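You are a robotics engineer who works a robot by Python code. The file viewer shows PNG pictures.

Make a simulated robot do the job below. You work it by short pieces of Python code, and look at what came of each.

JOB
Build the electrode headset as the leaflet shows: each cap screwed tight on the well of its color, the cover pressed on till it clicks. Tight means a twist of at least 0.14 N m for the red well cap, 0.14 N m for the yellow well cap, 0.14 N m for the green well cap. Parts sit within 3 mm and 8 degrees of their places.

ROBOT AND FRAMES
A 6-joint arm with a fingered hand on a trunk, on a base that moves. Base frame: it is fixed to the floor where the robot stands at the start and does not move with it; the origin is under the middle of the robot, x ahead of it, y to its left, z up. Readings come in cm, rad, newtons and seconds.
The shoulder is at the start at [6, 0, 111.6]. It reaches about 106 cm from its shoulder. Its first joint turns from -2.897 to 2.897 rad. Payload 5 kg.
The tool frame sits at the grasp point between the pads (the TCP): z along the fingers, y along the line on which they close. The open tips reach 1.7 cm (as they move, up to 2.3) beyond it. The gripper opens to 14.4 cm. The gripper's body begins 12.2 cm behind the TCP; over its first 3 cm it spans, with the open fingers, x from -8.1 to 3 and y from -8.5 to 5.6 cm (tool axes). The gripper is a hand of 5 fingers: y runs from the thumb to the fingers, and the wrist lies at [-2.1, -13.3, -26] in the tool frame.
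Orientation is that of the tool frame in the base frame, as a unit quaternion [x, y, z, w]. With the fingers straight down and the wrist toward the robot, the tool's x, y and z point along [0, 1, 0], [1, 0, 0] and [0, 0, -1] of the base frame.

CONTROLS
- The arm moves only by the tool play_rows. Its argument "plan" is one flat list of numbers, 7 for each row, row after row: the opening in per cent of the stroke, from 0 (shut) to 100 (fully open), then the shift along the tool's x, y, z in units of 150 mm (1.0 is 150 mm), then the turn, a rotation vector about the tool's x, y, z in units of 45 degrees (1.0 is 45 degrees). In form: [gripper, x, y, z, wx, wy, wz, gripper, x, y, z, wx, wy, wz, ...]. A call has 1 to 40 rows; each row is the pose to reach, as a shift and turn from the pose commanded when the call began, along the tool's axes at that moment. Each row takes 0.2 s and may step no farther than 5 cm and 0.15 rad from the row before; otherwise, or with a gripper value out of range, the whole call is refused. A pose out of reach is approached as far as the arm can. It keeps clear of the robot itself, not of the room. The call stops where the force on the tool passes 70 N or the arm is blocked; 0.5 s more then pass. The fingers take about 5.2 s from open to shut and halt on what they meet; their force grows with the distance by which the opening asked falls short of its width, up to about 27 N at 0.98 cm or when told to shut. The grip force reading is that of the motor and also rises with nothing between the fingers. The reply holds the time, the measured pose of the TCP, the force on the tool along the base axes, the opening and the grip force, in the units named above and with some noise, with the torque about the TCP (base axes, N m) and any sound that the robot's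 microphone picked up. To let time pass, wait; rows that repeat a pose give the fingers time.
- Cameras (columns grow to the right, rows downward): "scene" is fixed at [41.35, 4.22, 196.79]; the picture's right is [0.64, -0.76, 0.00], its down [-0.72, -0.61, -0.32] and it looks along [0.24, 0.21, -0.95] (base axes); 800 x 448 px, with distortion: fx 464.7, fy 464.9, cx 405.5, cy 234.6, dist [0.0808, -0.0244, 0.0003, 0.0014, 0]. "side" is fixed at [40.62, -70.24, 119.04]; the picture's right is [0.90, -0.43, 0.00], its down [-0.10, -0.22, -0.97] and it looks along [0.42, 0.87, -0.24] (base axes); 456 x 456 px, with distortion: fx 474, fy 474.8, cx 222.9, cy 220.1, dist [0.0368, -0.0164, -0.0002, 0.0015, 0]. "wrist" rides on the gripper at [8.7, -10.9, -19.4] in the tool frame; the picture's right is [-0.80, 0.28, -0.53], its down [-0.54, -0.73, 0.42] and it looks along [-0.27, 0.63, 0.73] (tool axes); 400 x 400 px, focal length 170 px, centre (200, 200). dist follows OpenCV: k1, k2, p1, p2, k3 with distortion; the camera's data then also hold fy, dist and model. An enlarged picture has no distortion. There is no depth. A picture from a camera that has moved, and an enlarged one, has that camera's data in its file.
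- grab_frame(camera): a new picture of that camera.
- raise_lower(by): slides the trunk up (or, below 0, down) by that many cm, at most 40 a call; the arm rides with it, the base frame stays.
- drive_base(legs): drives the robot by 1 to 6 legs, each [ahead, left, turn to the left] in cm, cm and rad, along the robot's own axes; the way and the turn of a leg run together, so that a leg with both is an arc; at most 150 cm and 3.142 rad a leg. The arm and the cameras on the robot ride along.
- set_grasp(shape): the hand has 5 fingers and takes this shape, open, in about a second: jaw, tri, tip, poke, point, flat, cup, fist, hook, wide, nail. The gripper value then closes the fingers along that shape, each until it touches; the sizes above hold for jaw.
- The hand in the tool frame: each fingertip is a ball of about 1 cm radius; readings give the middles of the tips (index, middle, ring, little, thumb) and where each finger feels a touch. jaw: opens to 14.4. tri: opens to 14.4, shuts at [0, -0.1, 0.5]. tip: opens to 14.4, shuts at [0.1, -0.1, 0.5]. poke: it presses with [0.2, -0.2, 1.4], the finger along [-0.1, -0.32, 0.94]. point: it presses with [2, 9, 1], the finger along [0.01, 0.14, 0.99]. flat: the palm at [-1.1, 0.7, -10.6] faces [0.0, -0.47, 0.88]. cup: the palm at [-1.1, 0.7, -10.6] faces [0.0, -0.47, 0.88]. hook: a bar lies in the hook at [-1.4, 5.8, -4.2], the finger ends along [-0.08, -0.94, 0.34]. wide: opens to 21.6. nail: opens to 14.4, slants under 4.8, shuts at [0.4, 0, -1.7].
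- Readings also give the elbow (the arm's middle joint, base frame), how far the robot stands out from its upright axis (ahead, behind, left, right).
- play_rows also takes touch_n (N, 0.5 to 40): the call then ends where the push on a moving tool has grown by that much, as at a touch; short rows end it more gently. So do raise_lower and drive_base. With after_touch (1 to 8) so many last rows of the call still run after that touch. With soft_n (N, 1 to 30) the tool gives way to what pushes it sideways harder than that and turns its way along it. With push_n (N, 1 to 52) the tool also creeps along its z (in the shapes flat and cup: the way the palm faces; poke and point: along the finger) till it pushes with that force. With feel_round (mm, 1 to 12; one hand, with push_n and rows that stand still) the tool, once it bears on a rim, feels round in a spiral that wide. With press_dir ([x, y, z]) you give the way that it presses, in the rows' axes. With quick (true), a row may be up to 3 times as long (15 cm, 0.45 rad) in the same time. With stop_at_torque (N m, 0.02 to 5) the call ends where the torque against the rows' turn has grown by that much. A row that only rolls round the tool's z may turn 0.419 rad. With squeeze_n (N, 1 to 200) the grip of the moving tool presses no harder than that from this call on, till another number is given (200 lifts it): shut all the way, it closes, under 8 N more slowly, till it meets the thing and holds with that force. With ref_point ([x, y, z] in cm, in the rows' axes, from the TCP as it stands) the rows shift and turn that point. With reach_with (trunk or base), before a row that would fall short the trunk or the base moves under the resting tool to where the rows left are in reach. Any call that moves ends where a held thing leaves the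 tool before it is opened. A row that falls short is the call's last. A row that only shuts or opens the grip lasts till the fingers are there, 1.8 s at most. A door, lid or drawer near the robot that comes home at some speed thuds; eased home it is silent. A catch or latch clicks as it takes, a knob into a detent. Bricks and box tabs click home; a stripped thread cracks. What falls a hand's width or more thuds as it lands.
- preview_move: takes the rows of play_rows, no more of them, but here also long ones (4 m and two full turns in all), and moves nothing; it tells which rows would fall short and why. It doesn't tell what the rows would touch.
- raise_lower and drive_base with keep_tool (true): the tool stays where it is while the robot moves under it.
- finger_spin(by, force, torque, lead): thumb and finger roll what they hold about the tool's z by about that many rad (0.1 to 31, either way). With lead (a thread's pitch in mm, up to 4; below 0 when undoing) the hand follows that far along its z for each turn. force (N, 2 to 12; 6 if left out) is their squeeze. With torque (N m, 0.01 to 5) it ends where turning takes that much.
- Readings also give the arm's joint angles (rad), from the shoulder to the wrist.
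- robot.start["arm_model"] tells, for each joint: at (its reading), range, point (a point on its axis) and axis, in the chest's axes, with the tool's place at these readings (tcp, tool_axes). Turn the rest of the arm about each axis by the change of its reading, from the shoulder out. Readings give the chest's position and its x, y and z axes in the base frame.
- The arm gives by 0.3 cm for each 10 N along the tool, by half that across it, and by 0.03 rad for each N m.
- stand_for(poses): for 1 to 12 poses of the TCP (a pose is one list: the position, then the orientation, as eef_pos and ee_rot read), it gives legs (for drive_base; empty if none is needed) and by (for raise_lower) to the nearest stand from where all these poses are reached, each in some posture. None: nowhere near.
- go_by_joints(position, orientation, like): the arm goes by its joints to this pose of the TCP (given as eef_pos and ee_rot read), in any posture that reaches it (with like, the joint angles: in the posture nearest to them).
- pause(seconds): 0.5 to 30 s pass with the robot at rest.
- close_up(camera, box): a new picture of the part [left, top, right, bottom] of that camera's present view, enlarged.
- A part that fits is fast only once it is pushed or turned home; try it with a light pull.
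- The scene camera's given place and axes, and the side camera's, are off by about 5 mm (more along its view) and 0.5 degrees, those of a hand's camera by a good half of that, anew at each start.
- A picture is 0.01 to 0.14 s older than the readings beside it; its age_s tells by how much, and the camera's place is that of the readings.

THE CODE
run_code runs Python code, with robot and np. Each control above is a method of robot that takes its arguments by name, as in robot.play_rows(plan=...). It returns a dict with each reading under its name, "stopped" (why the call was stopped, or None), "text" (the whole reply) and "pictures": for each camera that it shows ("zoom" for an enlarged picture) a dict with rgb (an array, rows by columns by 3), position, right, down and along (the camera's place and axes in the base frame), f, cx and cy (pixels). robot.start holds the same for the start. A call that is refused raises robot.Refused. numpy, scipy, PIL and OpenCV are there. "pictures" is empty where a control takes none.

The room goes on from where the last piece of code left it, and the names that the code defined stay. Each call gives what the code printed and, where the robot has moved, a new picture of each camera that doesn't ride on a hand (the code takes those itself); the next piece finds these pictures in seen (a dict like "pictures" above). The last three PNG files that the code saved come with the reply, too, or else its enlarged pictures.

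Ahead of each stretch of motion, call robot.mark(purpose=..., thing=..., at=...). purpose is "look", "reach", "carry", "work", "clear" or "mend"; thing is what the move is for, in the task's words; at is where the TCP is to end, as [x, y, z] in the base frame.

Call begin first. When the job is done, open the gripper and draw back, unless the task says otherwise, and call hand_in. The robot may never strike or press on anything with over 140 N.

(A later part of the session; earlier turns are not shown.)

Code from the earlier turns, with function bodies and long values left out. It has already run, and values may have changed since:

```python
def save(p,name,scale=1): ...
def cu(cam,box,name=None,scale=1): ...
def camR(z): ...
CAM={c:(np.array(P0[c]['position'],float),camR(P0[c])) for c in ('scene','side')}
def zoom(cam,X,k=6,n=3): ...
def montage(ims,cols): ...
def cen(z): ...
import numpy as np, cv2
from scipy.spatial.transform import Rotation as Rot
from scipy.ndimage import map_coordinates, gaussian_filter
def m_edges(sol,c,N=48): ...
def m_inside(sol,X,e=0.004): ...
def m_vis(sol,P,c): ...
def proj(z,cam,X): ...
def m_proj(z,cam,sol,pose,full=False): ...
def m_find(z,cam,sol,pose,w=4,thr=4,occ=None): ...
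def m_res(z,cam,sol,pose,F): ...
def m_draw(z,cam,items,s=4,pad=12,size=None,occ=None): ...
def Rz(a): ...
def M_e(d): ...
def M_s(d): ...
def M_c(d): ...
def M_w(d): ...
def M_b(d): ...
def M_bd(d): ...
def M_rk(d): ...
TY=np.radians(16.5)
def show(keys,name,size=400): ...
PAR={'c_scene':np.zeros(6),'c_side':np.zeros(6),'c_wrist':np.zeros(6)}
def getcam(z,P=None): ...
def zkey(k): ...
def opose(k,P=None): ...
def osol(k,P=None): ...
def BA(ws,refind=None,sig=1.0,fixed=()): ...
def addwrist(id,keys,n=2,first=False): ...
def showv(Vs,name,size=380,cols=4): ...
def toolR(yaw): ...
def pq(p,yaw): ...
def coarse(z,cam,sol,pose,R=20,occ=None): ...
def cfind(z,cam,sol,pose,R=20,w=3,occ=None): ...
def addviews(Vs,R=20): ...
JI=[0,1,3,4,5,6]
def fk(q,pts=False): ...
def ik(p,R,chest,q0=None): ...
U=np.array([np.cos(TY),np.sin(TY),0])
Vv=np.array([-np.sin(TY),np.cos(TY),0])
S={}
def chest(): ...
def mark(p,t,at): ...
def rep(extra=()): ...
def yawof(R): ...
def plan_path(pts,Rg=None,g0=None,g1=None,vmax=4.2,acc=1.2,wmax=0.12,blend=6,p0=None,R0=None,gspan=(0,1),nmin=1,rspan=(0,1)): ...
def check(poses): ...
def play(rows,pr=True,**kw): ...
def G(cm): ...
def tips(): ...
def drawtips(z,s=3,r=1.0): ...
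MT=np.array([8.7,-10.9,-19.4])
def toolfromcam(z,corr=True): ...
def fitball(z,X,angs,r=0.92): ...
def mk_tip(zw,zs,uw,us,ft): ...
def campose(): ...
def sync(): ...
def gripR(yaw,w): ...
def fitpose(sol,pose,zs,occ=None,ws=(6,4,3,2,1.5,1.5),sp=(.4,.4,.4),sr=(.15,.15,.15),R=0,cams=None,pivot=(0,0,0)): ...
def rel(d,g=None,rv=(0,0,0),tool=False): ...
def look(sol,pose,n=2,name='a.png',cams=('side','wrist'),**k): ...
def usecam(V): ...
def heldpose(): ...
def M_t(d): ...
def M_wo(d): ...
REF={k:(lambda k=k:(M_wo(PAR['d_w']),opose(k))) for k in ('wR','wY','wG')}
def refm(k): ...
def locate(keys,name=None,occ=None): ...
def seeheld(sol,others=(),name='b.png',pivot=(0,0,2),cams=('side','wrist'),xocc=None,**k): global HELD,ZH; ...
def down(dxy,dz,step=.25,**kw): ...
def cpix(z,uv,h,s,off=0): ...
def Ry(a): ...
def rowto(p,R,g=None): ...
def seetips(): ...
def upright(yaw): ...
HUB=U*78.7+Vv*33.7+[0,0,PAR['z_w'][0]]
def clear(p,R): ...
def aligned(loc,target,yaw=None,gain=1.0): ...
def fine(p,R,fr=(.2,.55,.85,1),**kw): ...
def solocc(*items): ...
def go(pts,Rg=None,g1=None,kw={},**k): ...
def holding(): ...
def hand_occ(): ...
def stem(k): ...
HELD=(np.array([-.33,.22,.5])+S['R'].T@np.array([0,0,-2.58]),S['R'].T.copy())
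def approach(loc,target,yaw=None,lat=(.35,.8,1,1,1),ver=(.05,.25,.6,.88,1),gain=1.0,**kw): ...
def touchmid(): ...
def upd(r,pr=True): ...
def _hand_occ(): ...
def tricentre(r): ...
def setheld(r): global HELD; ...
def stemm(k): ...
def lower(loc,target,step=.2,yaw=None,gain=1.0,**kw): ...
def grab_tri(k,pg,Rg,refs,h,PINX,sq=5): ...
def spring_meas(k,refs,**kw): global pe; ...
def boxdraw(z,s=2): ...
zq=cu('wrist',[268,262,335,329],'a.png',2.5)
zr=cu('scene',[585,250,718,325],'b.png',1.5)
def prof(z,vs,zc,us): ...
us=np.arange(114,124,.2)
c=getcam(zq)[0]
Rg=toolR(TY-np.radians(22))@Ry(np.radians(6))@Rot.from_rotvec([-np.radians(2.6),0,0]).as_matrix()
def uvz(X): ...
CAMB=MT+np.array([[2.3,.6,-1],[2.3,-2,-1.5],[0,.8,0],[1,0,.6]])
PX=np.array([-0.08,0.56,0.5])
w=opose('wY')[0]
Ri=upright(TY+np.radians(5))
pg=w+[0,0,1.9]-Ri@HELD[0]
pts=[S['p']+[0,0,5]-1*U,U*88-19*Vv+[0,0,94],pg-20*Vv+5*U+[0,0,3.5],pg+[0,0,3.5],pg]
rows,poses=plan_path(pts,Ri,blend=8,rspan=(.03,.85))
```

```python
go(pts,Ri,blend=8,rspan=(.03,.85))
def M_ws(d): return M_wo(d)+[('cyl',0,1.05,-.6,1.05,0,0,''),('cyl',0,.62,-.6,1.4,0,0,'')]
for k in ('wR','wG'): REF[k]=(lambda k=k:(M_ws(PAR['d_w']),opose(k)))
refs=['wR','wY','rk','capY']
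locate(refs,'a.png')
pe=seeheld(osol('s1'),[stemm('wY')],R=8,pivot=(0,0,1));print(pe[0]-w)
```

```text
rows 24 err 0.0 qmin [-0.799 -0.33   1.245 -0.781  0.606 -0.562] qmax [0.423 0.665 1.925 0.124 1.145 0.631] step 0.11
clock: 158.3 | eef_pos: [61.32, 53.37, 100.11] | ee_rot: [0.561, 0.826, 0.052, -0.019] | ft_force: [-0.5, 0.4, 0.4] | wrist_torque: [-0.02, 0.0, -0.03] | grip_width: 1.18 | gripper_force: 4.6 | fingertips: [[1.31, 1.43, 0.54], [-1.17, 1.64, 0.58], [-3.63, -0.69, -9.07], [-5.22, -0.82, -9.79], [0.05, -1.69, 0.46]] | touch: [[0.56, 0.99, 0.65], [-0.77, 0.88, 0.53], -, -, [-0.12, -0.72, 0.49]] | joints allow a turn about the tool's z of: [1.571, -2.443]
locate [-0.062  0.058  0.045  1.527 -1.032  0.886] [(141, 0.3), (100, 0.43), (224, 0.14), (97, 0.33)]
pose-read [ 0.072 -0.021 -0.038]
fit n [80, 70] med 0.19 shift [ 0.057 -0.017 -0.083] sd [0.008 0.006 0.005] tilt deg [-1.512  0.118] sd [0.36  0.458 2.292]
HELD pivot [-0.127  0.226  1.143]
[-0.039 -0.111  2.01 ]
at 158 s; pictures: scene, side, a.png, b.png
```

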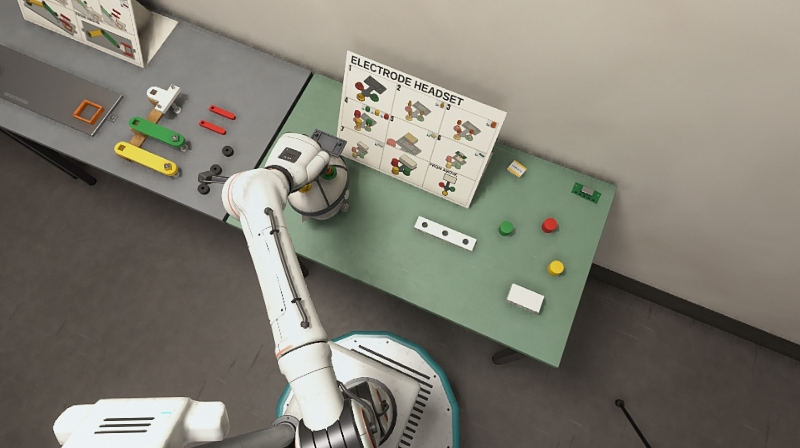

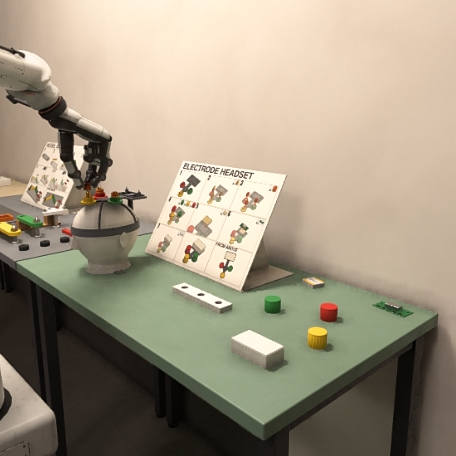

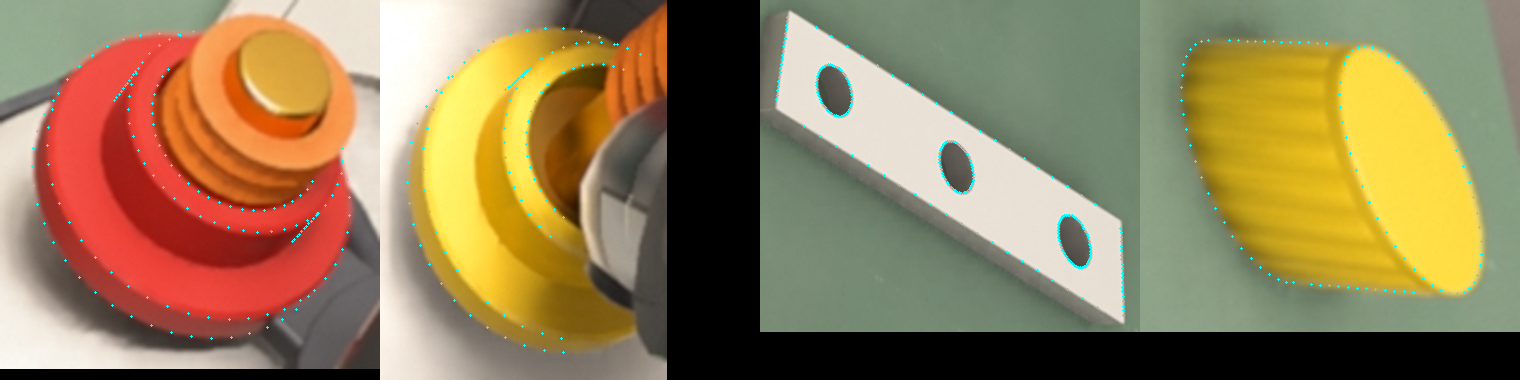

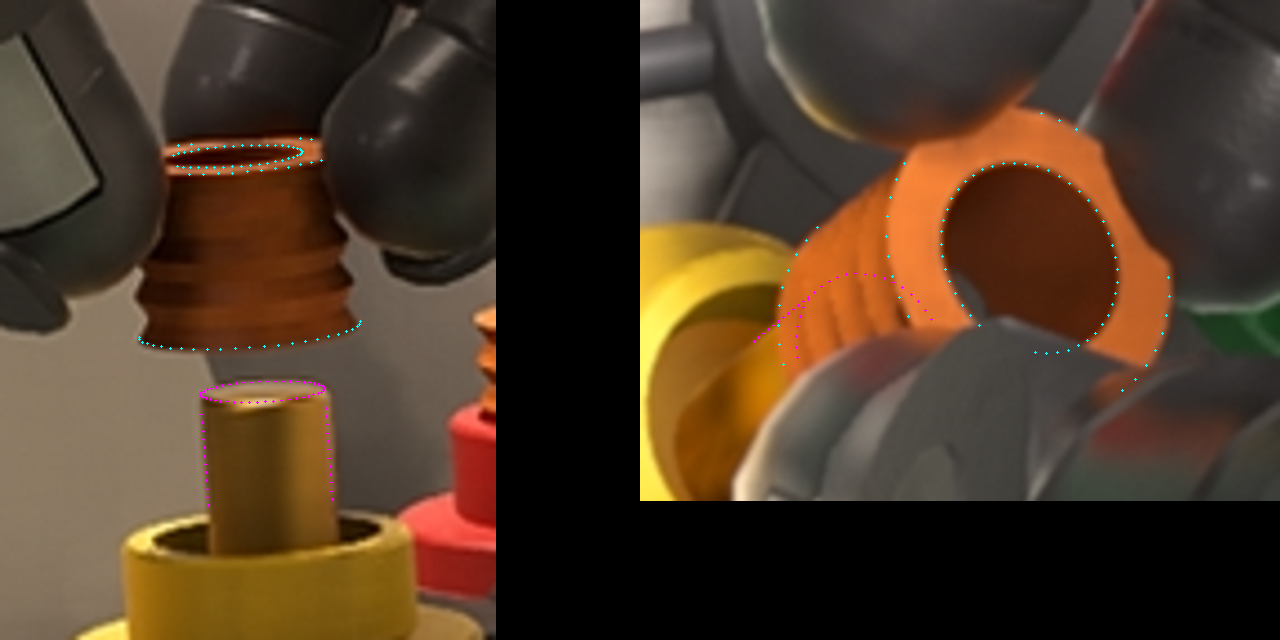

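```python
so=np.array([.07,0,0])
approach([0,0,0],w+so+[0,0,1.55],lat=(.5,1,1),ver=(.2,.6,1))
d=spring_meas('wY',refs)
assert np.linalg.norm((d-so)[:2])<.15
lower([0,0,0],w+so*.8+[(d-so)[0]*.25,d[1]*.25,.2],touch_n=2,gain=0,step=.17)
d=spring_meas('wY',refs)
if S['stopped'] is None:
    d=-d*.85
    play([rel([d[0],d[1],0])]+[rel([d[0],d[1],-h]) for h in (.08,.2,.35,.5,.62)],touch_n=2)
    d=spring_meas('wY',refs)
```

```text
clock: 159.2 | eef_pos: [61.48, 53.34, 99.71] | ee_rot: [0.558, 0.828, 0.047, -0.031] | ft_force: [0.5, 0.1, -0.4] | wrist_torque: [0.0, 0.02, 0.0] | grip_width: 1.18 | gripper_force: 4.9 | fingertips: [[1.31, 1.43, 0.54], [-1.17, 1.64, 0.58], [-3.63, -0.69, -9.07], [-5.22, -0.82, -9.79], [0.05, -1.69, 0.46]] | touch: [[0.63, 0.88, 0.54], [-0.73, 0.89, 0.48], -, -, [-0.08, -0.81, 0.5]] | joints allow a turn about the tool's z of: [1.571, -2.443]
locate [ 0.09  -0.039  0.049  3.103 -0.998  2.181] [(140, 0.24), (98, 0.38), (224, 0.13), (96, 0.5)]
pose-read [ 0.228 -0.018 -0.077]
fit n [78, 71] med 0.17 shift [-0.013 -0.001  0.024] sd [0.008 0.006 0.005] tilt deg [ 0.018 -0.073] sd [0.349 0.431 1.146]
HELD pivot [-0.12   0.215  1.119]
OFF [ 0.204 -0.128  1.588]
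Traceback (most recent call last):
  File "code74", line 5, in <module>
    assert np.linalg.norm((d-so)[:2])<.15
           ^^^^^^^^^^^^^^^^^^^^^^^^^^^^^^
AssertionError
at 159 s; pictures: scene, side, b.png
```

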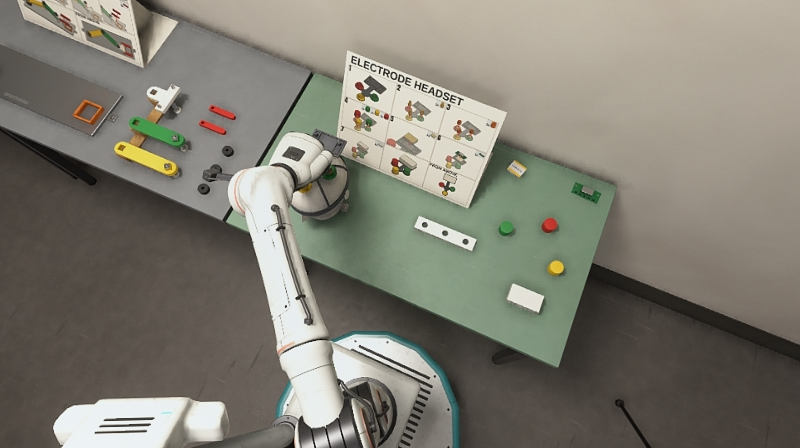

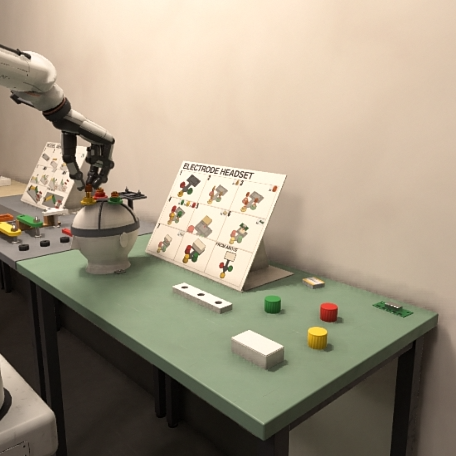

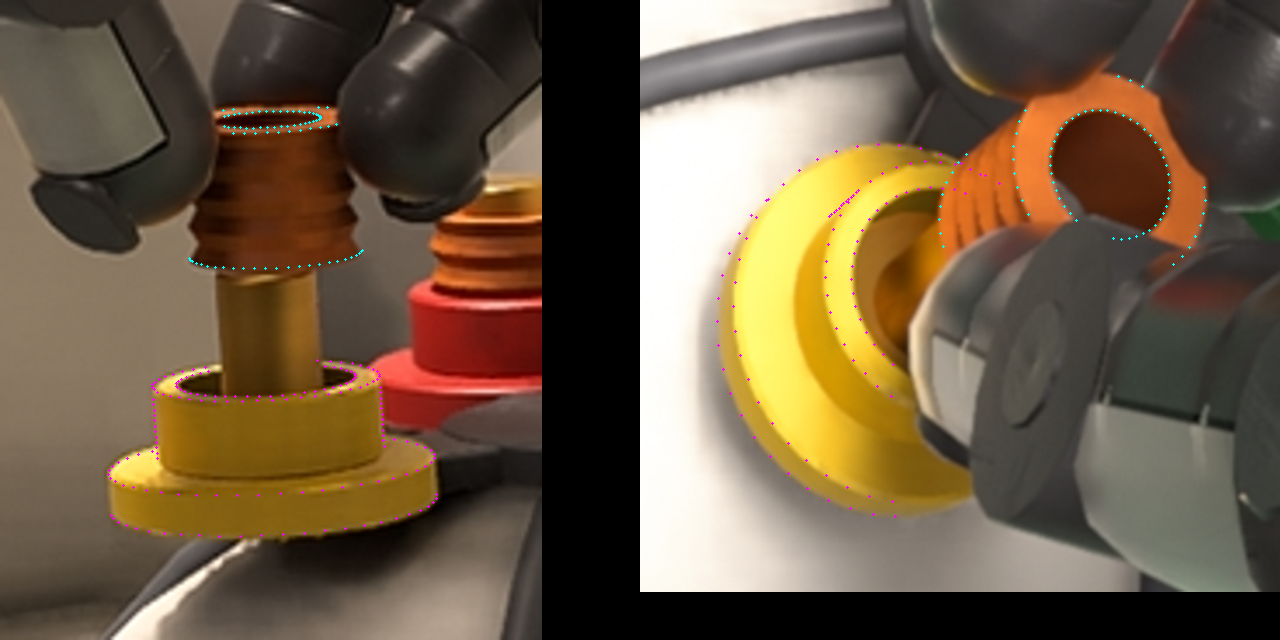

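```python
e=(d-so)*.3
lower([0,0,0],w+so+[e[0],e[1],.2],touch_n=2,gain=0,step=.15)
d=spring_meas('wY',refs)
if S['stopped'] is None:
    d=-d*.85
    play([rel([d[0],d[1],0])]+[rel([d[0],d[1],-h]) for h in (.08,.2,.35,.5,.62)],touch_n=2)
    d=spring_meas('wY',refs)
```

```text
clock: 161.5 | eef_pos: [61.48, 53.32, 98.37] | ee_rot: [0.559, 0.827, 0.047, -0.029] | ft_force: [-0.4, 0.4, -1.1] | wrist_torque: [0.03, -0.03, -0.02] | grip_width: 1.18 | gripper_force: 4.6 | fingertips: [[1.31, 1.43, 0.54], [-1.17, 1.64, 0.58], [-3.63, -0.69, -9.07], [-5.22, -0.82, -9.79], [0.04, -1.83, 0.46]] | touch: [[0.57, 0.86, 0.64], [-0.77, 0.94, 0.53], -, -, [-0.04, -0.75, 0.48]] | joints allow a turn about the tool's z of: [1.745, -2.443]
locate [0.058 0.024 0.034 0.82  0.42  0.156] [(142, 0.35), (79, 0.37), (224, 0.12), (96, 0.44)]
pose-read [ 0.103  0.034 -0.103]
fit n [91, 75] med 0.23 shift [ 0.011 -0.    -0.018] sd [0.008 0.006 0.005] tilt deg [ 0.008 -0.102] sd [0.341 0.41  1.146]
HELD pivot [-0.126  0.224  1.137]
OFF [ 0.092 -0.097  0.204]
clock: 163.1 | eef_pos: [61.49, 53.46, 98.02] | ee_rot: [0.559, 0.827, 0.047, -0.029] | ft_force: [0.7, 0.2, 0.1] | wrist_torque: [-0.02, -0.02, 0.04] | grip_width: 1.19 | gripper_force: 4.9 | fingertips: [[1.31, 1.43, 0.54], [-1.17, 1.64, 0.58], [-3.63, -0.69, -9.07], [-5.22, -0.82, -9.79], [0.04, -1.83, 0.46]] | touch: [[0.55, 0.91, 0.67], [-0.85, 0.84, 0.43], -, -, [-0.13, -0.75, 0.38]] | joints allow a turn about the tool's z of: [1.745, -2.443] | stopped in row 6: the force on the tool changed by as much as was asked; the commanded pose now lies on the row's line, as far along as the tool got
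locate [-0.031  0.068  0.013  1.786  1.287  0.713] [(135, 0.42), (75, 0.47), (224, 0.15), (96, 0.51)]
pose-read [ 0.002 -0.039 -0.063]
fit n [65, 75] med 0.19 shift [-0.002 -0.007  0.008] sd [0.009 0.007 0.005] tilt deg [-0.827  0.823] sd [0.388 0.449 1.146]
HELD pivot [-0.132  0.22   1.128]
OFF [ 0.013 -0.054 -0.098]
at 163 s; pictures: scene, side, b.png
```

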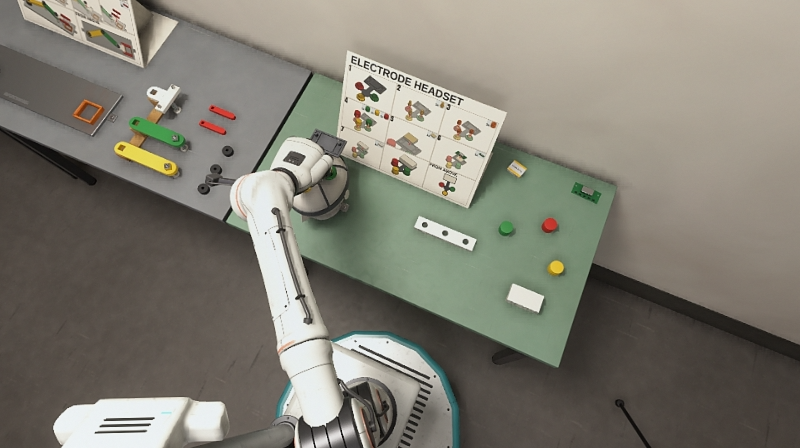

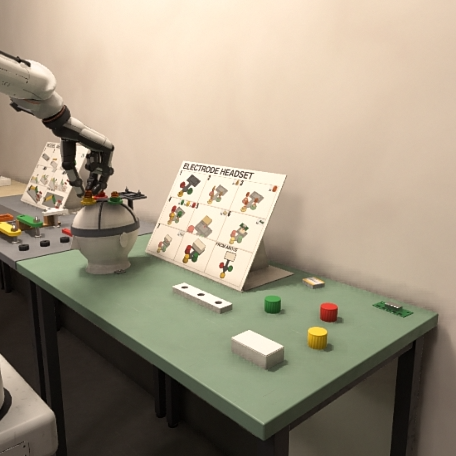

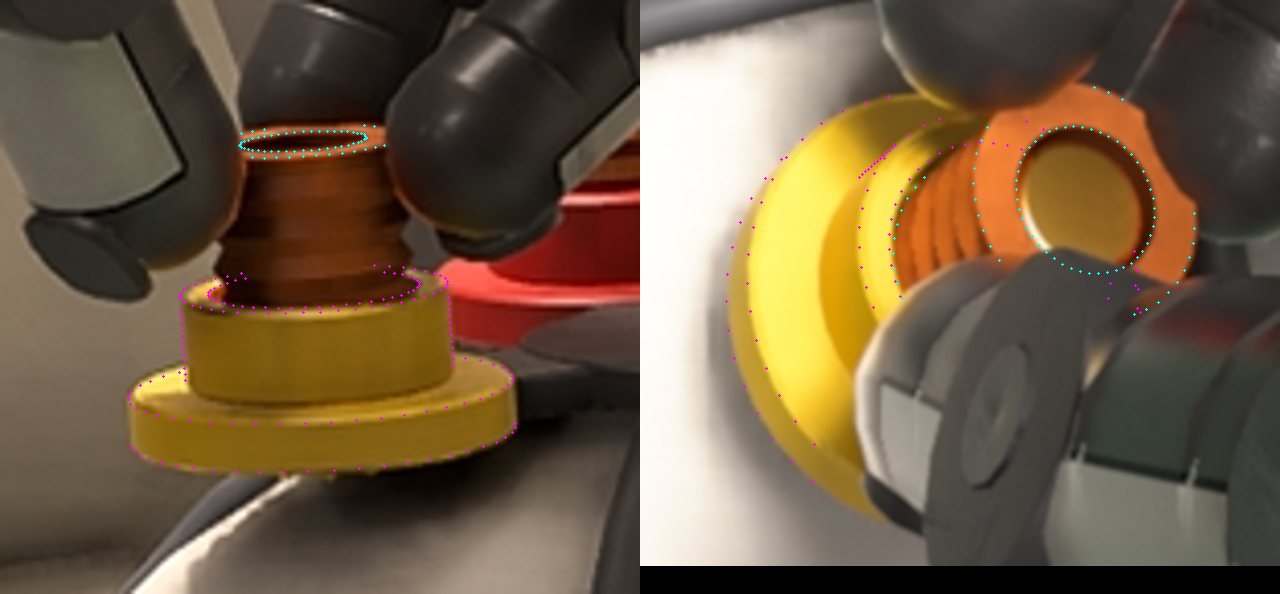

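```python
down([0,.045],.35,step=.12,touch_n=2.5)
d=spring_meas('wY',refs)
```

```text
clock: 164.0 | eef_pos: [61.43, 53.58, 97.88] | ee_rot: [0.559, 0.827, 0.047, -0.029] | ft_force: [0.3, 1.1, 0.0] | wrist_torque: [0.01, 0.03, 0.01] | grip_width: 1.19 | gripper_force: 5.0 | fingertips: [[1.23, 1.48, 0.6], [-1.17, 1.64, 0.58], [-3.63, -0.69, -9.07], [-5.22, -0.82, -9.79], [0.19, -1.73, 0.46]] | touch: [[0.48, 0.97, 0.58], [-0.76, 1.08, 0.43], -, -, [-0.07, -0.81, 0.5]] | joints allow a turn about the tool's z of: [1.745, -2.443]
locate [0.157 0.051 0.029 1.401 1.546 0.527] [(132, 0.35), (65, 0.36), (224, 0.12), (96, 0.39)]
pose-read [ 0.069 -0.091 -0.155]
fit n [43, 59] med 0.19 shift [0.008 0.    0.018] sd [0.011 0.008 0.008] tilt deg [-1.283  1.224] sd [0.512 0.564 1.146]
HELD pivot [-0.133  0.228  1.11 ]
OFF [ 0.038  0.009 -0.311]
at 164 s; pictures: scene, side, b.png
```

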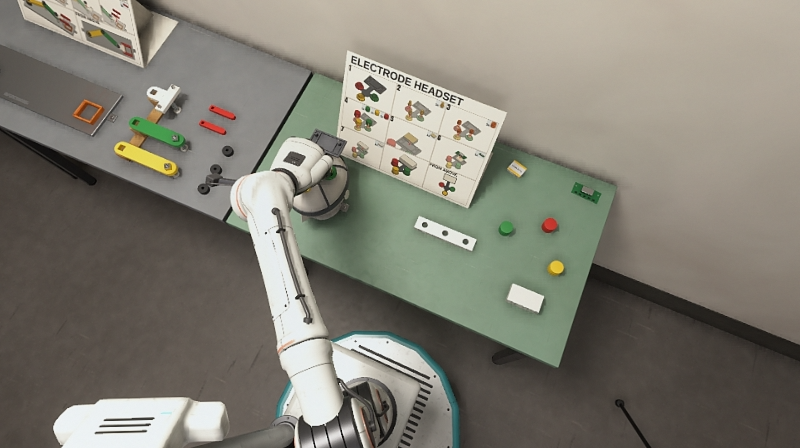

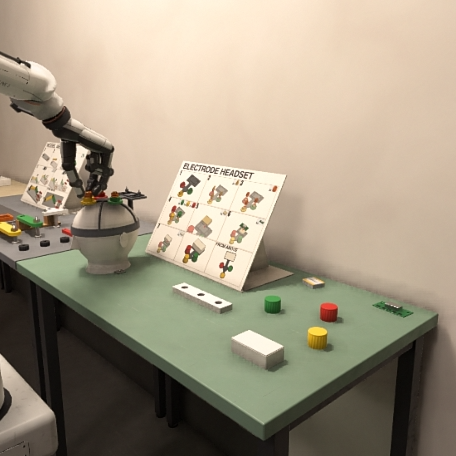

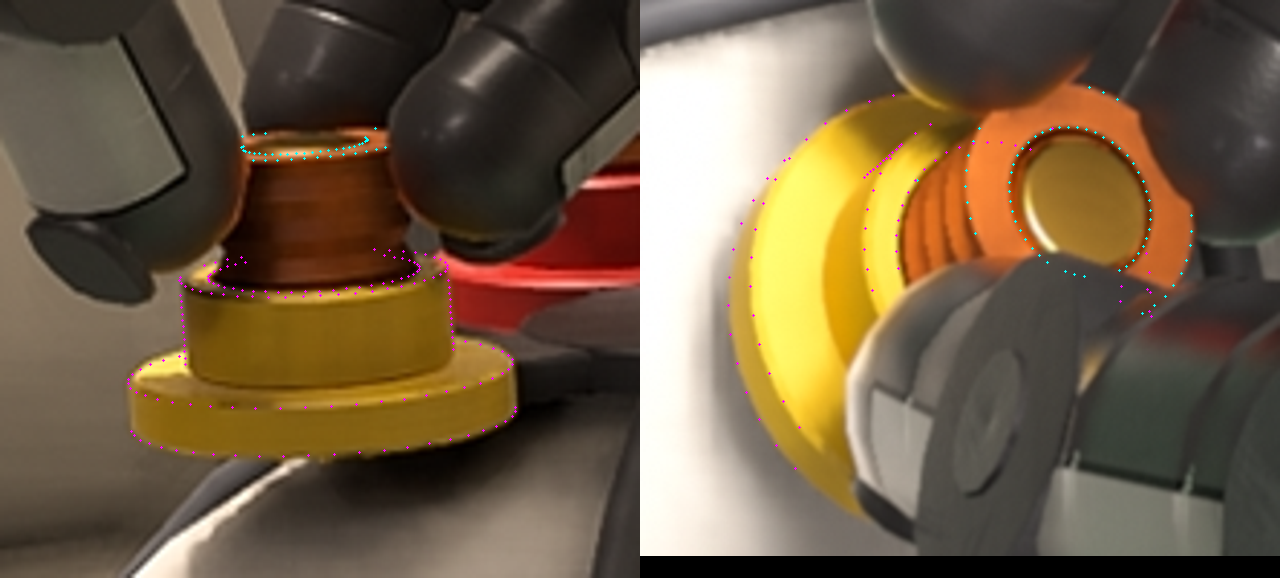

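```python
mark('clear','spring',S['p']+[0,0,5])
play([rel([0,0,0],G(2.8))])
REF['wY']=(lambda k='wY':(M_ws(PAR['d_w']),opose(k)))
save(zoom('side',HUB,n=1),'a.png',2)
for k in ('wY','wG','wR'):
    print(k)
    for ys in (range(10,161,20),range(-10,-111,-20)):
        q=np.array(S['joint angles'])
        for y in ys:
            q,e=ik(opose(k)[0]+[0,0,2],gripR(TY+np.radians(y),3.4),chest(),q);print(' ',y,q[JI],round(e,2))
```

```text
clock: 165.5 | eef_pos: [61.43, 53.57, 97.88] | ee_rot: [0.559, 0.827, 0.047, -0.029] | ft_force: [0.0, 0.4, -0.7] | mean force: [-0.14, -0.03, 0.18] | wrist_torque: [-0.01, -0.02, 0.0] | grip_width: 2.73 | gripper_force: 0.0 | fingertips: [[1.2, 2.41, 0.57], [-1.23, 2.41, 0.53], [-3.61, -0.86, -8.18], [-5.15, -1.33, -8.95], [0.01, -2.53, 0.43]] | joints allow a turn about the tool's z of: [1.745, -2.443]
wY
  10 [-0.789 -0.12   1.802 -0.764  1.091  0.503] 0.0
  30 [-0.669 -0.152  1.833 -0.372  0.921 -0.037] 0.0
  50 [-0.549 -0.119  1.801  0.02   0.962 -0.699] 0.0
  70 [-0.458 -0.03   1.709  0.217  1.179 -1.272] 0.0
  90 [-0.41   0.097  1.567  0.228  1.474 -1.728] 0.0
  110 [-0.402  0.243  1.385  0.119  1.801 -2.128] 0.0
  130 [-0.425  0.397  1.176 -0.091  2.16  -2.538] 0.0
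  150 [-0.473  0.526  0.988 -0.403  2.533 -3.002] 0.78
  -10 [-0.88  -0.031  1.71  -1.028  1.381  0.833] 0.0
  -30 [-0.928  0.096  1.568 -1.204  1.71   1.017] 0.0
  -50 [-0.937  0.242  1.387 -1.355  2.062  1.1  ] 0.0
  -70 [-0.914  0.396  1.177 -1.555  2.466  1.075] 0.0
  -90 [-0.87   0.49   1.05  -1.785  2.862  1.005] 1.41
  -110 [-0.812  0.474  1.091 -1.615  2.862  1.334] 4.81
wG
  10 [-0.63  -0.076  1.758 -0.642  1.014  0.342] 0.0
  30 [-0.512 -0.087  1.769 -0.23   0.909 -0.253] 0.0
  50 [-0.405 -0.034  1.714  0.105  1.02  -0.895] 0.0
  70 [-0.331  0.07   1.598  0.232  1.274 -1.421] 0.0
  90 [-0.297  0.207  1.432  0.197  1.587 -1.849] 0.0
  110 [-0.3    0.362  1.226  0.051  1.935 -2.246] 0.0
  130 [-0.329  0.529  0.982 -0.212  2.34  -2.693] 0.0
  150 [-0.393  0.561  0.94  -0.403  2.498 -3.002] 3.64
  -10 [-0.729 -0.005  1.682 -0.947  1.275  0.732] 0.0
  -30 [-0.789  0.111  1.549 -1.149  1.599  0.952] 0.0
  -50 [-0.81   0.255  1.369 -1.31   1.952  1.057] 0.0
  -70 [-0.799  0.415  1.151 -1.504  2.352  1.053] 0.0
  -90 [-0.763  0.553  0.949 -1.842  2.862  0.876] 0.66
  -110 [-0.712  0.527  1.011 -1.686  2.862  1.208] 4.48
wR
  10 [-0.766  0.07   1.598 -0.747  1.094  0.468] 0.0
  30 [-0.662  0.039  1.633 -0.369  0.931 -0.05 ] 0.0
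  50 [-0.559  0.072  1.595  0.004  0.975 -0.683] 0.0
  70 [-0.48   0.162  1.488  0.193  1.196 -1.238] 0.0
  90 [-0.436  0.296  1.316  0.201  1.506 -1.685] 0.0
  110 [-0.427  0.461  1.083  0.083  1.869 -2.088] 0.0
  130 [-0.445  0.665  0.768 -0.172  2.321 -2.535] 0.0
  150 [-0.487  0.755  0.63  -0.465  2.658 -3.002] 2.38
  -10 [-0.846  0.158  1.493 -1.014  1.384  0.784] 0.0
  -30 [-0.891  0.29   1.323 -1.207  1.732  0.947] 0.0
  -50 [-0.902  0.455  1.093 -1.403  2.127  0.985] 0.0
  -70 [-0.884  0.657  0.782 -1.767  2.679  0.791] 0.0
  -90 [-0.849  0.655  0.808 -1.821  2.862  0.94 ] 3.56
  -110 [-0.799  0.621  0.876 -1.645  2.862  1.29 ] 7.07
at 166 s; pictures: scene, side, a.png
```

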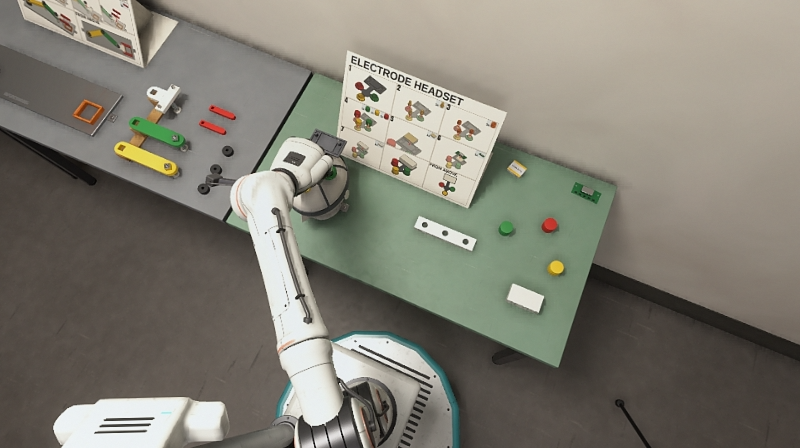

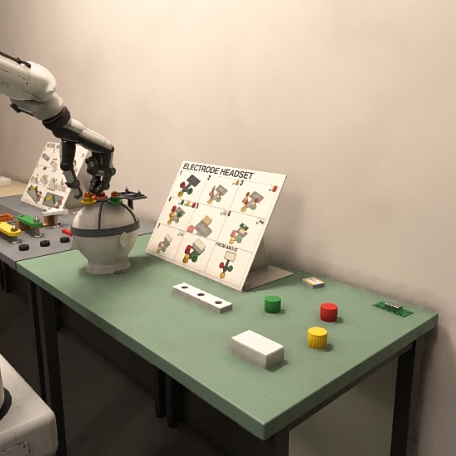

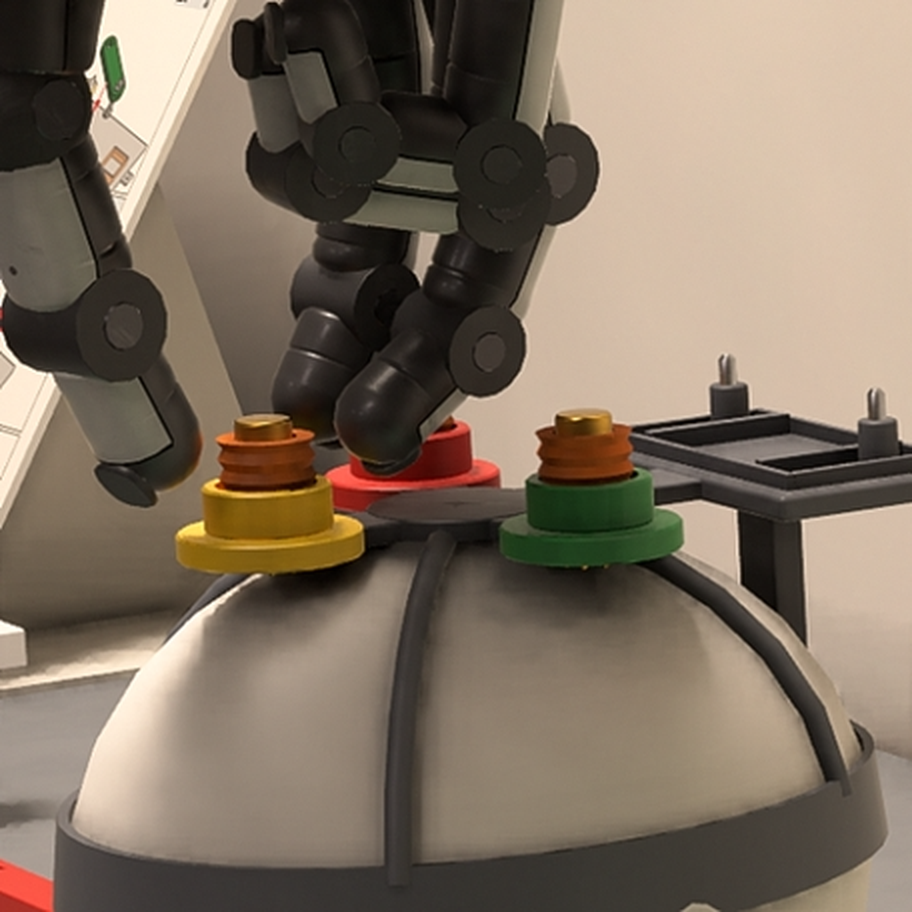

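```python
PINC=np.array([-0.04,0.17,0.5]);HC=2.15
Rg=toolR(TY-np.radians(10));pg=opose('capY')[0]+[0,0,HC]-Rg@PINC
mark('reach','yellow well cap',pg)
go([S['p']+[0,0,5],S['p']-20*Vv+6*U+[0,0,4],pg+[0,0,10]+6*Vv,pg+[0,0,2.6]],Rg,G(4.5),gspan=(.15,.16),blend=7,rspan=(.1,.8))
locate(['capY','capR','capG'],'a.png');print(S['p']-pg)
grab_tri('capY',pg,Rg,['capY','capR','capG'],HC,PINC,sq=9)
setheld(1.7)
seetips();
```

```text
rows 22 err 0.0 qmin [-0.777 -0.282  1.772 -0.734  0.686 -1.046] qmax [0.671 0.235 1.949 0.363 1.126 0.617] step 0.11
clock: 171.1 | eef_pos: [90.57, -6.06, 80.72] | ee_rot: [0.666, 0.746, 0.0, -0.003] | ft_force: [0.0, -0.4, -1.3] | wrist_torque: [0.02, 0.0, -0.01] | grip_width: 4.45 | gripper_force: 0.0 | fingertips: [[1.2, 3.26, 0.58], [-1.22, 3.18, 0.51], [-3.54, -0.98, -7.9], [-5.19, -1.25, -8.86], [0.01, -3.39, 0.4]] | joints allow a turn about the tool's z of: [0.175, -1.571]
locate [ 0.009  0.034 -0.022  1.284  0.069  0.153] [(79, 0.38), (95, 0.62), (92, 0.34)]
pose-read [-0.101  0.055 -0.036]
[-0.103 -0.088  2.043]
clock: 172.6 | eef_pos: [90.59, -5.89, 78.75] | ee_rot: [0.667, 0.745, 0.003, 0.001] | ft_force: [1.0, -0.1, -0.5] | wrist_torque: [0.01, 0.02, -0.02] | grip_width: 4.45 | gripper_force: 0.1 | fingertips: [[1.2, 3.26, 0.58], [-1.22, 3.18, 0.51], [-3.54, -0.98, -7.9], [-5.19, -1.25, -8.86], [0.01, -3.39, 0.4]] | joints allow a turn about the tool's z of: [0.175, -1.571]
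locate [-0.062  0.072 -0.067  1.175 -0.4    0.531] [(77, 0.72), (94, 0.64), (94, 0.42)]
pose-read [-0.158  0.04  -0.137]
[-0.121  0.3    0.473] [2.053 2.211]
clock: 174.3 | eef_pos: [90.6, -5.88, 78.77] | ee_rot: [0.667, 0.745, 0.003, 0.001] | ft_force: [0.3, 0.7, -0.9] | mean force: [-0.1, -0.17, 0.06] | wrist_torque: [-0.01, 0.0, 0.0] | grip_width: 2.69 | gripper_force: 6.4 | fingertips: [[1.31, 2.2, 0.62], [-1.15, 2.34, 0.66], [-3.54, -1.01, -8.71], [-5.13, -1.0, -9.48], [0.05, -2.5, 0.39]] | touch: [[0.91, 1.45, 0.48], [-0.87, 1.69, 0.51], -, -, [-0.03, -1.59, 0.41]] | joints allow a turn about the tool's z of: [0.175, -1.571]
cam-read [-0.063 -0.011 -0.128] [ 2.996 -2.642 -0.159]
centre [-0.013  0.098  0.557] 2.1395195190384584
at 174 s; pictures: scene, side, a.png, b.png
```

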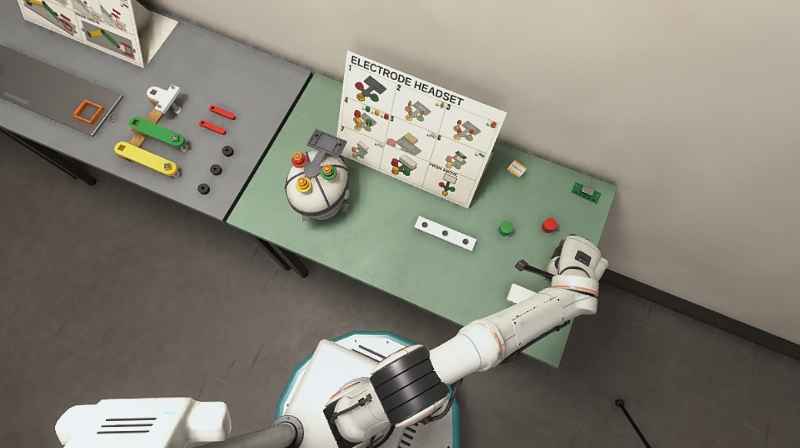

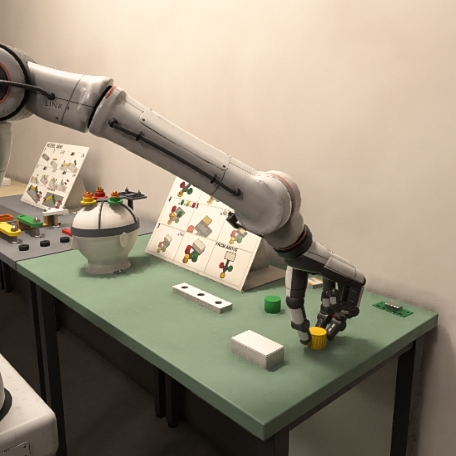

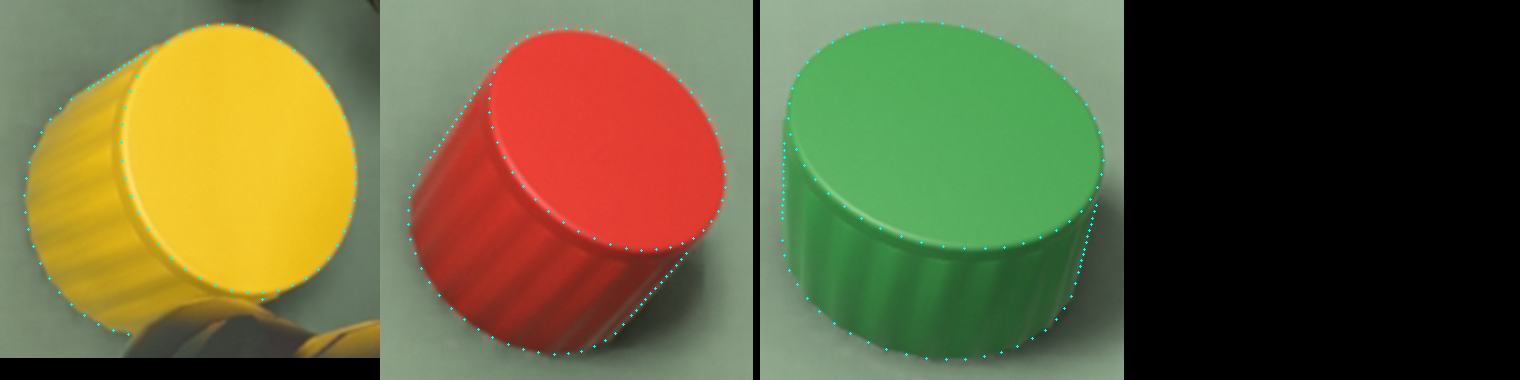

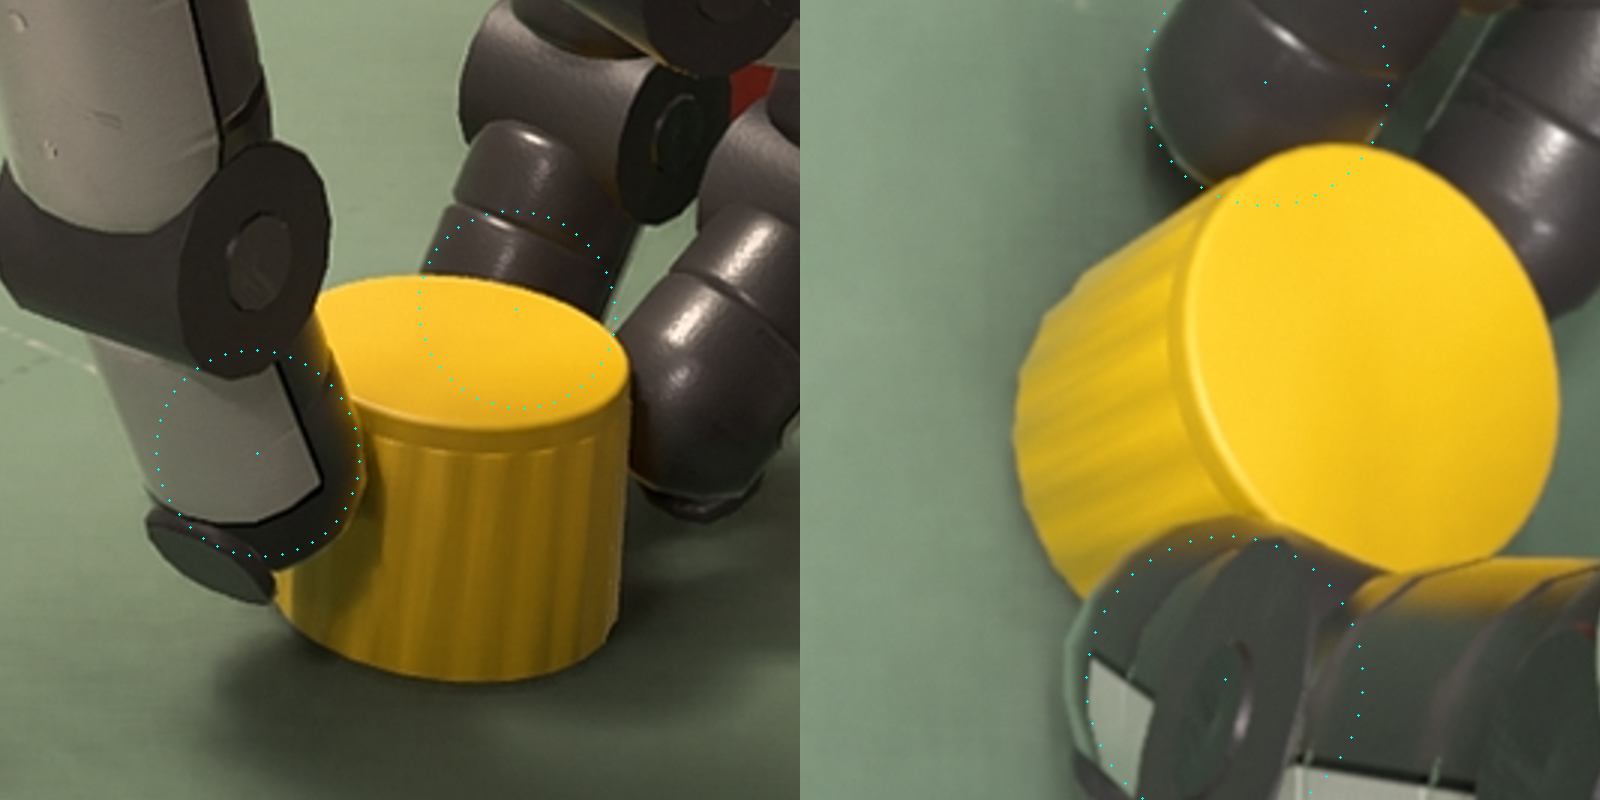

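```python
w=opose('wY')[0];Ri=upright(TY+np.radians(115));pg=w+[0,0,1.6]-Ri@HELD[0]
mark('carry','yellow well cap',pg-[0,0,2.2])
go([S['p']+[0,0,10],pg-22*Vv+7*U+[0,0,3],pg+[0,0,3],pg],Ri,blend=8,rspan=(.1,.9))
refs=['wR','wY','wG','tray']
locate(refs,'a.png')
pe=seeheld(osol('capY'),[refm('wY')],R=8,pivot=(0,0,2),cams=('side','wrist'),sr=(.02,.02,.02));print(pe[0]-w)
```

```text
rows 26 err 0.0 qmin [-0.42   0.022  1.19  -0.079  0.636 -2.337] qmax [ 0.672  0.294  1.831  0.418  2.123 -0.994] step 0.13
clock: 180.6 | eef_pos: [61.62, 53.26, 100.32] | ee_rot: [-0.356, 0.935, 0.002, -0.001] | ft_force: [0.1, 0.6, 0.4] | wrist_torque: [0.01, 0.02, -0.03] | grip_width: 2.53 | gripper_force: 6.7 | fingertips: [[1.22, 2.13, 0.59], [-1.21, 2.29, 0.57], [-3.48, -0.59, -9.28], [-5.31, -0.76, -9.97], [-0.09, -2.5, 0.34]] | touch: [[0.77, 1.39, 0.61], [-0.8, 1.64, 0.58], -, -, [-0.05, -1.56, 0.42]] | joints allow a turn about the tool's z of: [3.316, -0.524]
locate [-0.006  0.08   0.022  0.734  0.539 -0.601] [(0, nan), (95, 0.4), (110, 0.54), (335, 0.56)]
pose-read [ 0.12   0.123 -0.119]
fit n [62, 53] med 0.25 shift [0.053 0.091 0.091] sd [0.006 0.01  0.007] tilt deg [-0.081  0.303] sd [0.229 0.24  1.146]
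HELD pivot [-0.113  0.13   0.605]
[-0.01   0.003  1.666]
at 181 s; pictures: scene, side, a.png, b.png
```

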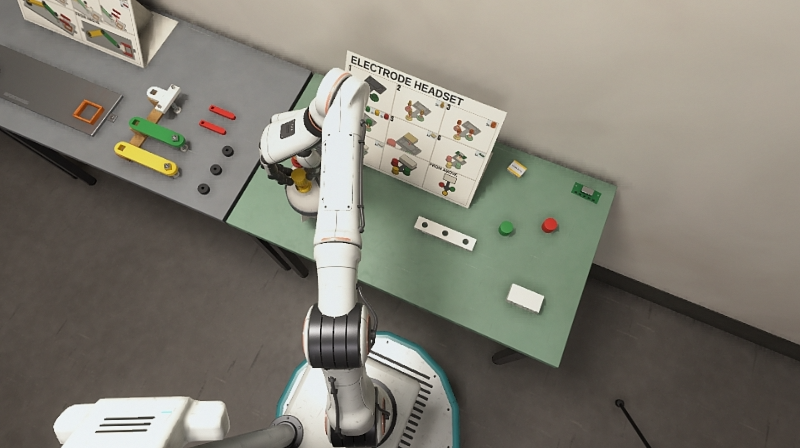

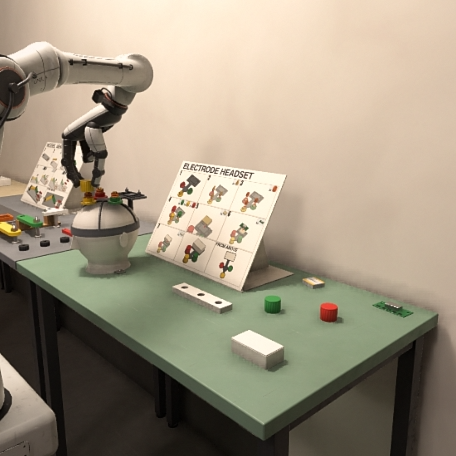

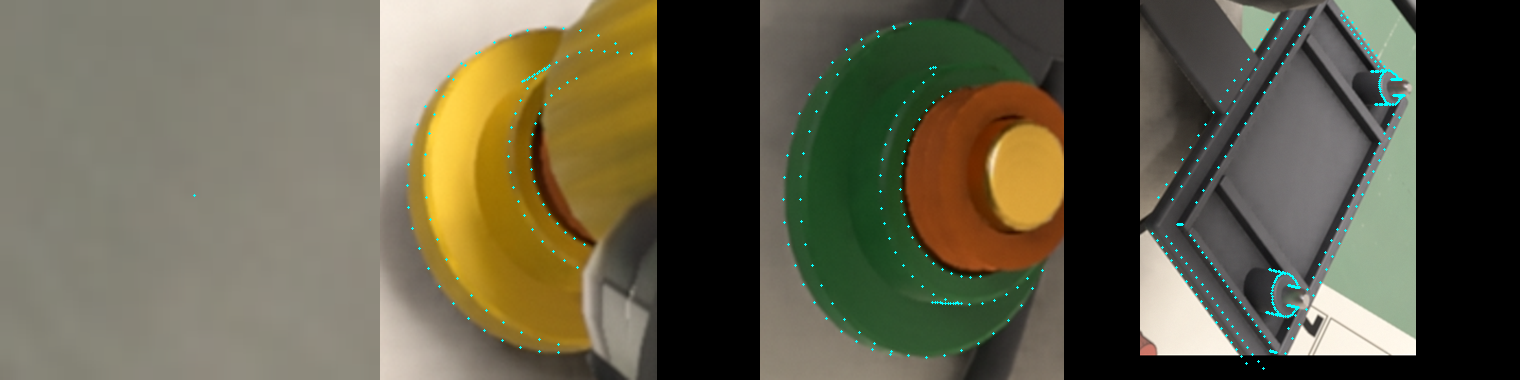

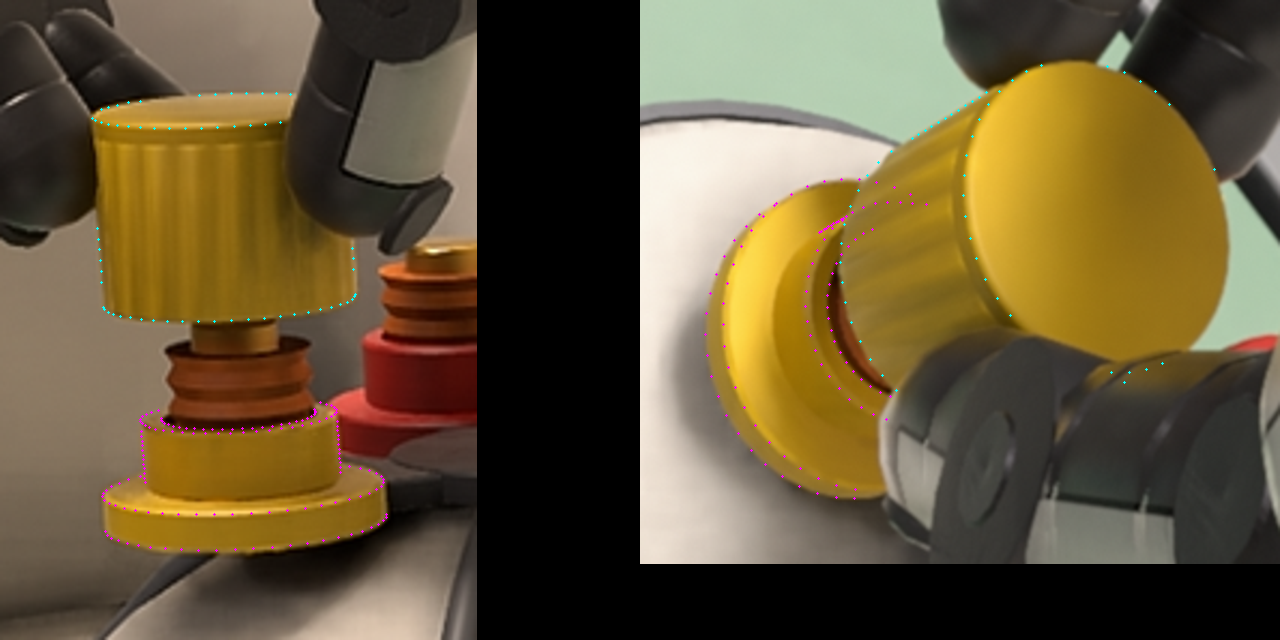

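```python
def cap_meas(k,refs,cams=('side','wrist','scene'),**kw):
    global pe
    locate(refs,occ=(lambda W,c,a=hand_occ(),b=solocc(([('cyl',0,1.85,-.05,2.8,0,0,'')],heldpose())):a(W,c)|b(W,c)))
    pe=seeheld(osol('capY'),[refm(k)],pivot=(0,0,2),sr=(.02,.02,.02),ws=(3,2,1.5,1.5),cams=cams,**kw);d=pe[0]-opose(k)[0];print('OFF',d);return d
refs=['wY','wG','tray']
play([rel([0,0,-h]) for h in (.3,.8,1.2,1.4)])
d=cap_meas('wY',refs)
play([rel([-d[0]*.8,-d[1]*.8,-h]) for h in np.arange(.08,1.45,.13)],touch_n=2.5)
d=cap_meas('wY',refs)
```

```text
clock: 181.8 | eef_pos: [61.49, 53.27, 98.81] | ee_rot: [-0.356, 0.935, 0.001, -0.001] | ft_force: [0.8, 0.6, 0.8] | wrist_torque: [0.02, 0.03, -0.01] | grip_width: 2.56 | gripper_force: 6.6 | fingertips: [[1.22, 2.13, 0.59], [-1.27, 2.33, 0.62], [-3.48, -0.59, -9.28], [-5.31, -0.76, -9.97], [-0.04, -2.55, 0.39]] | touch: [[0.81, 1.39, 0.61], [-0.84, 1.53, 0.5], -, -, [-0.01, -1.68, 0.42]] | joints allow a turn about the tool's z of: [3.316, -0.524]
locate [0.012 0.054 0.001 0.684 0.917 0.643] [(31, 0.27), (91, 0.44), (331, 0.58)]
pose-read [ 0.209  0.064 -0.048]
fit n [65, 55, 61] med 0.25 shift [ 0.01  -0.05   0.047] sd [0.005 0.007 0.006] tilt deg [-0.863 -0.208] sd [0.179 0.206 1.146]
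HELD pivot [-0.087  0.086  0.558]
OFF [-0.013 -0.079  0.274]
clock: 183.2 | eef_pos: [61.71, 53.38, 98.64] | ee_rot: [-0.356, 0.935, 0.002, -0.002] | ft_force: [0.1, 0.2, 1.0] | wrist_torque: [0.0, 0.01, -0.02] | grip_width: 2.55 | gripper_force: 8.1 | fingertips: [[1.27, 2.19, 0.64], [-1.36, 2.26, 0.52], [-3.48, -0.59, -9.28], [-5.31, -0.76, -9.97], [0.03, -2.45, 0.41]] | touch: [[0.95, 1.37, 0.6], [-0.81, 1.63, 0.52], -, -, [-0.01, -1.67, 0.39]] | joints allow a turn about the tool's z of: [3.491, -0.524] | stopped in row 5: the force on the tool changed by as much as was asked; the commanded pose now lies on the row's line, as far along as the tool got
locate [-0.04   0.073  0.018  0.388  0.549  1.357] [(34, 0.27), (92, 0.47), (328, 0.53)]
pose-read [ 0.184  0.082 -0.129]
fit n [66, 56, 63] med 0.25 shift [-0.008  0.004  0.01 ] sd [0.005 0.007 0.007] tilt deg [ 0.501 -0.323] sd [0.182 0.212 1.146]
HELD pivot [-0.084  0.094  0.548]
OFF [0.125 0.057 0.033]
at 183 s; pictures: scene, side, b.png
```

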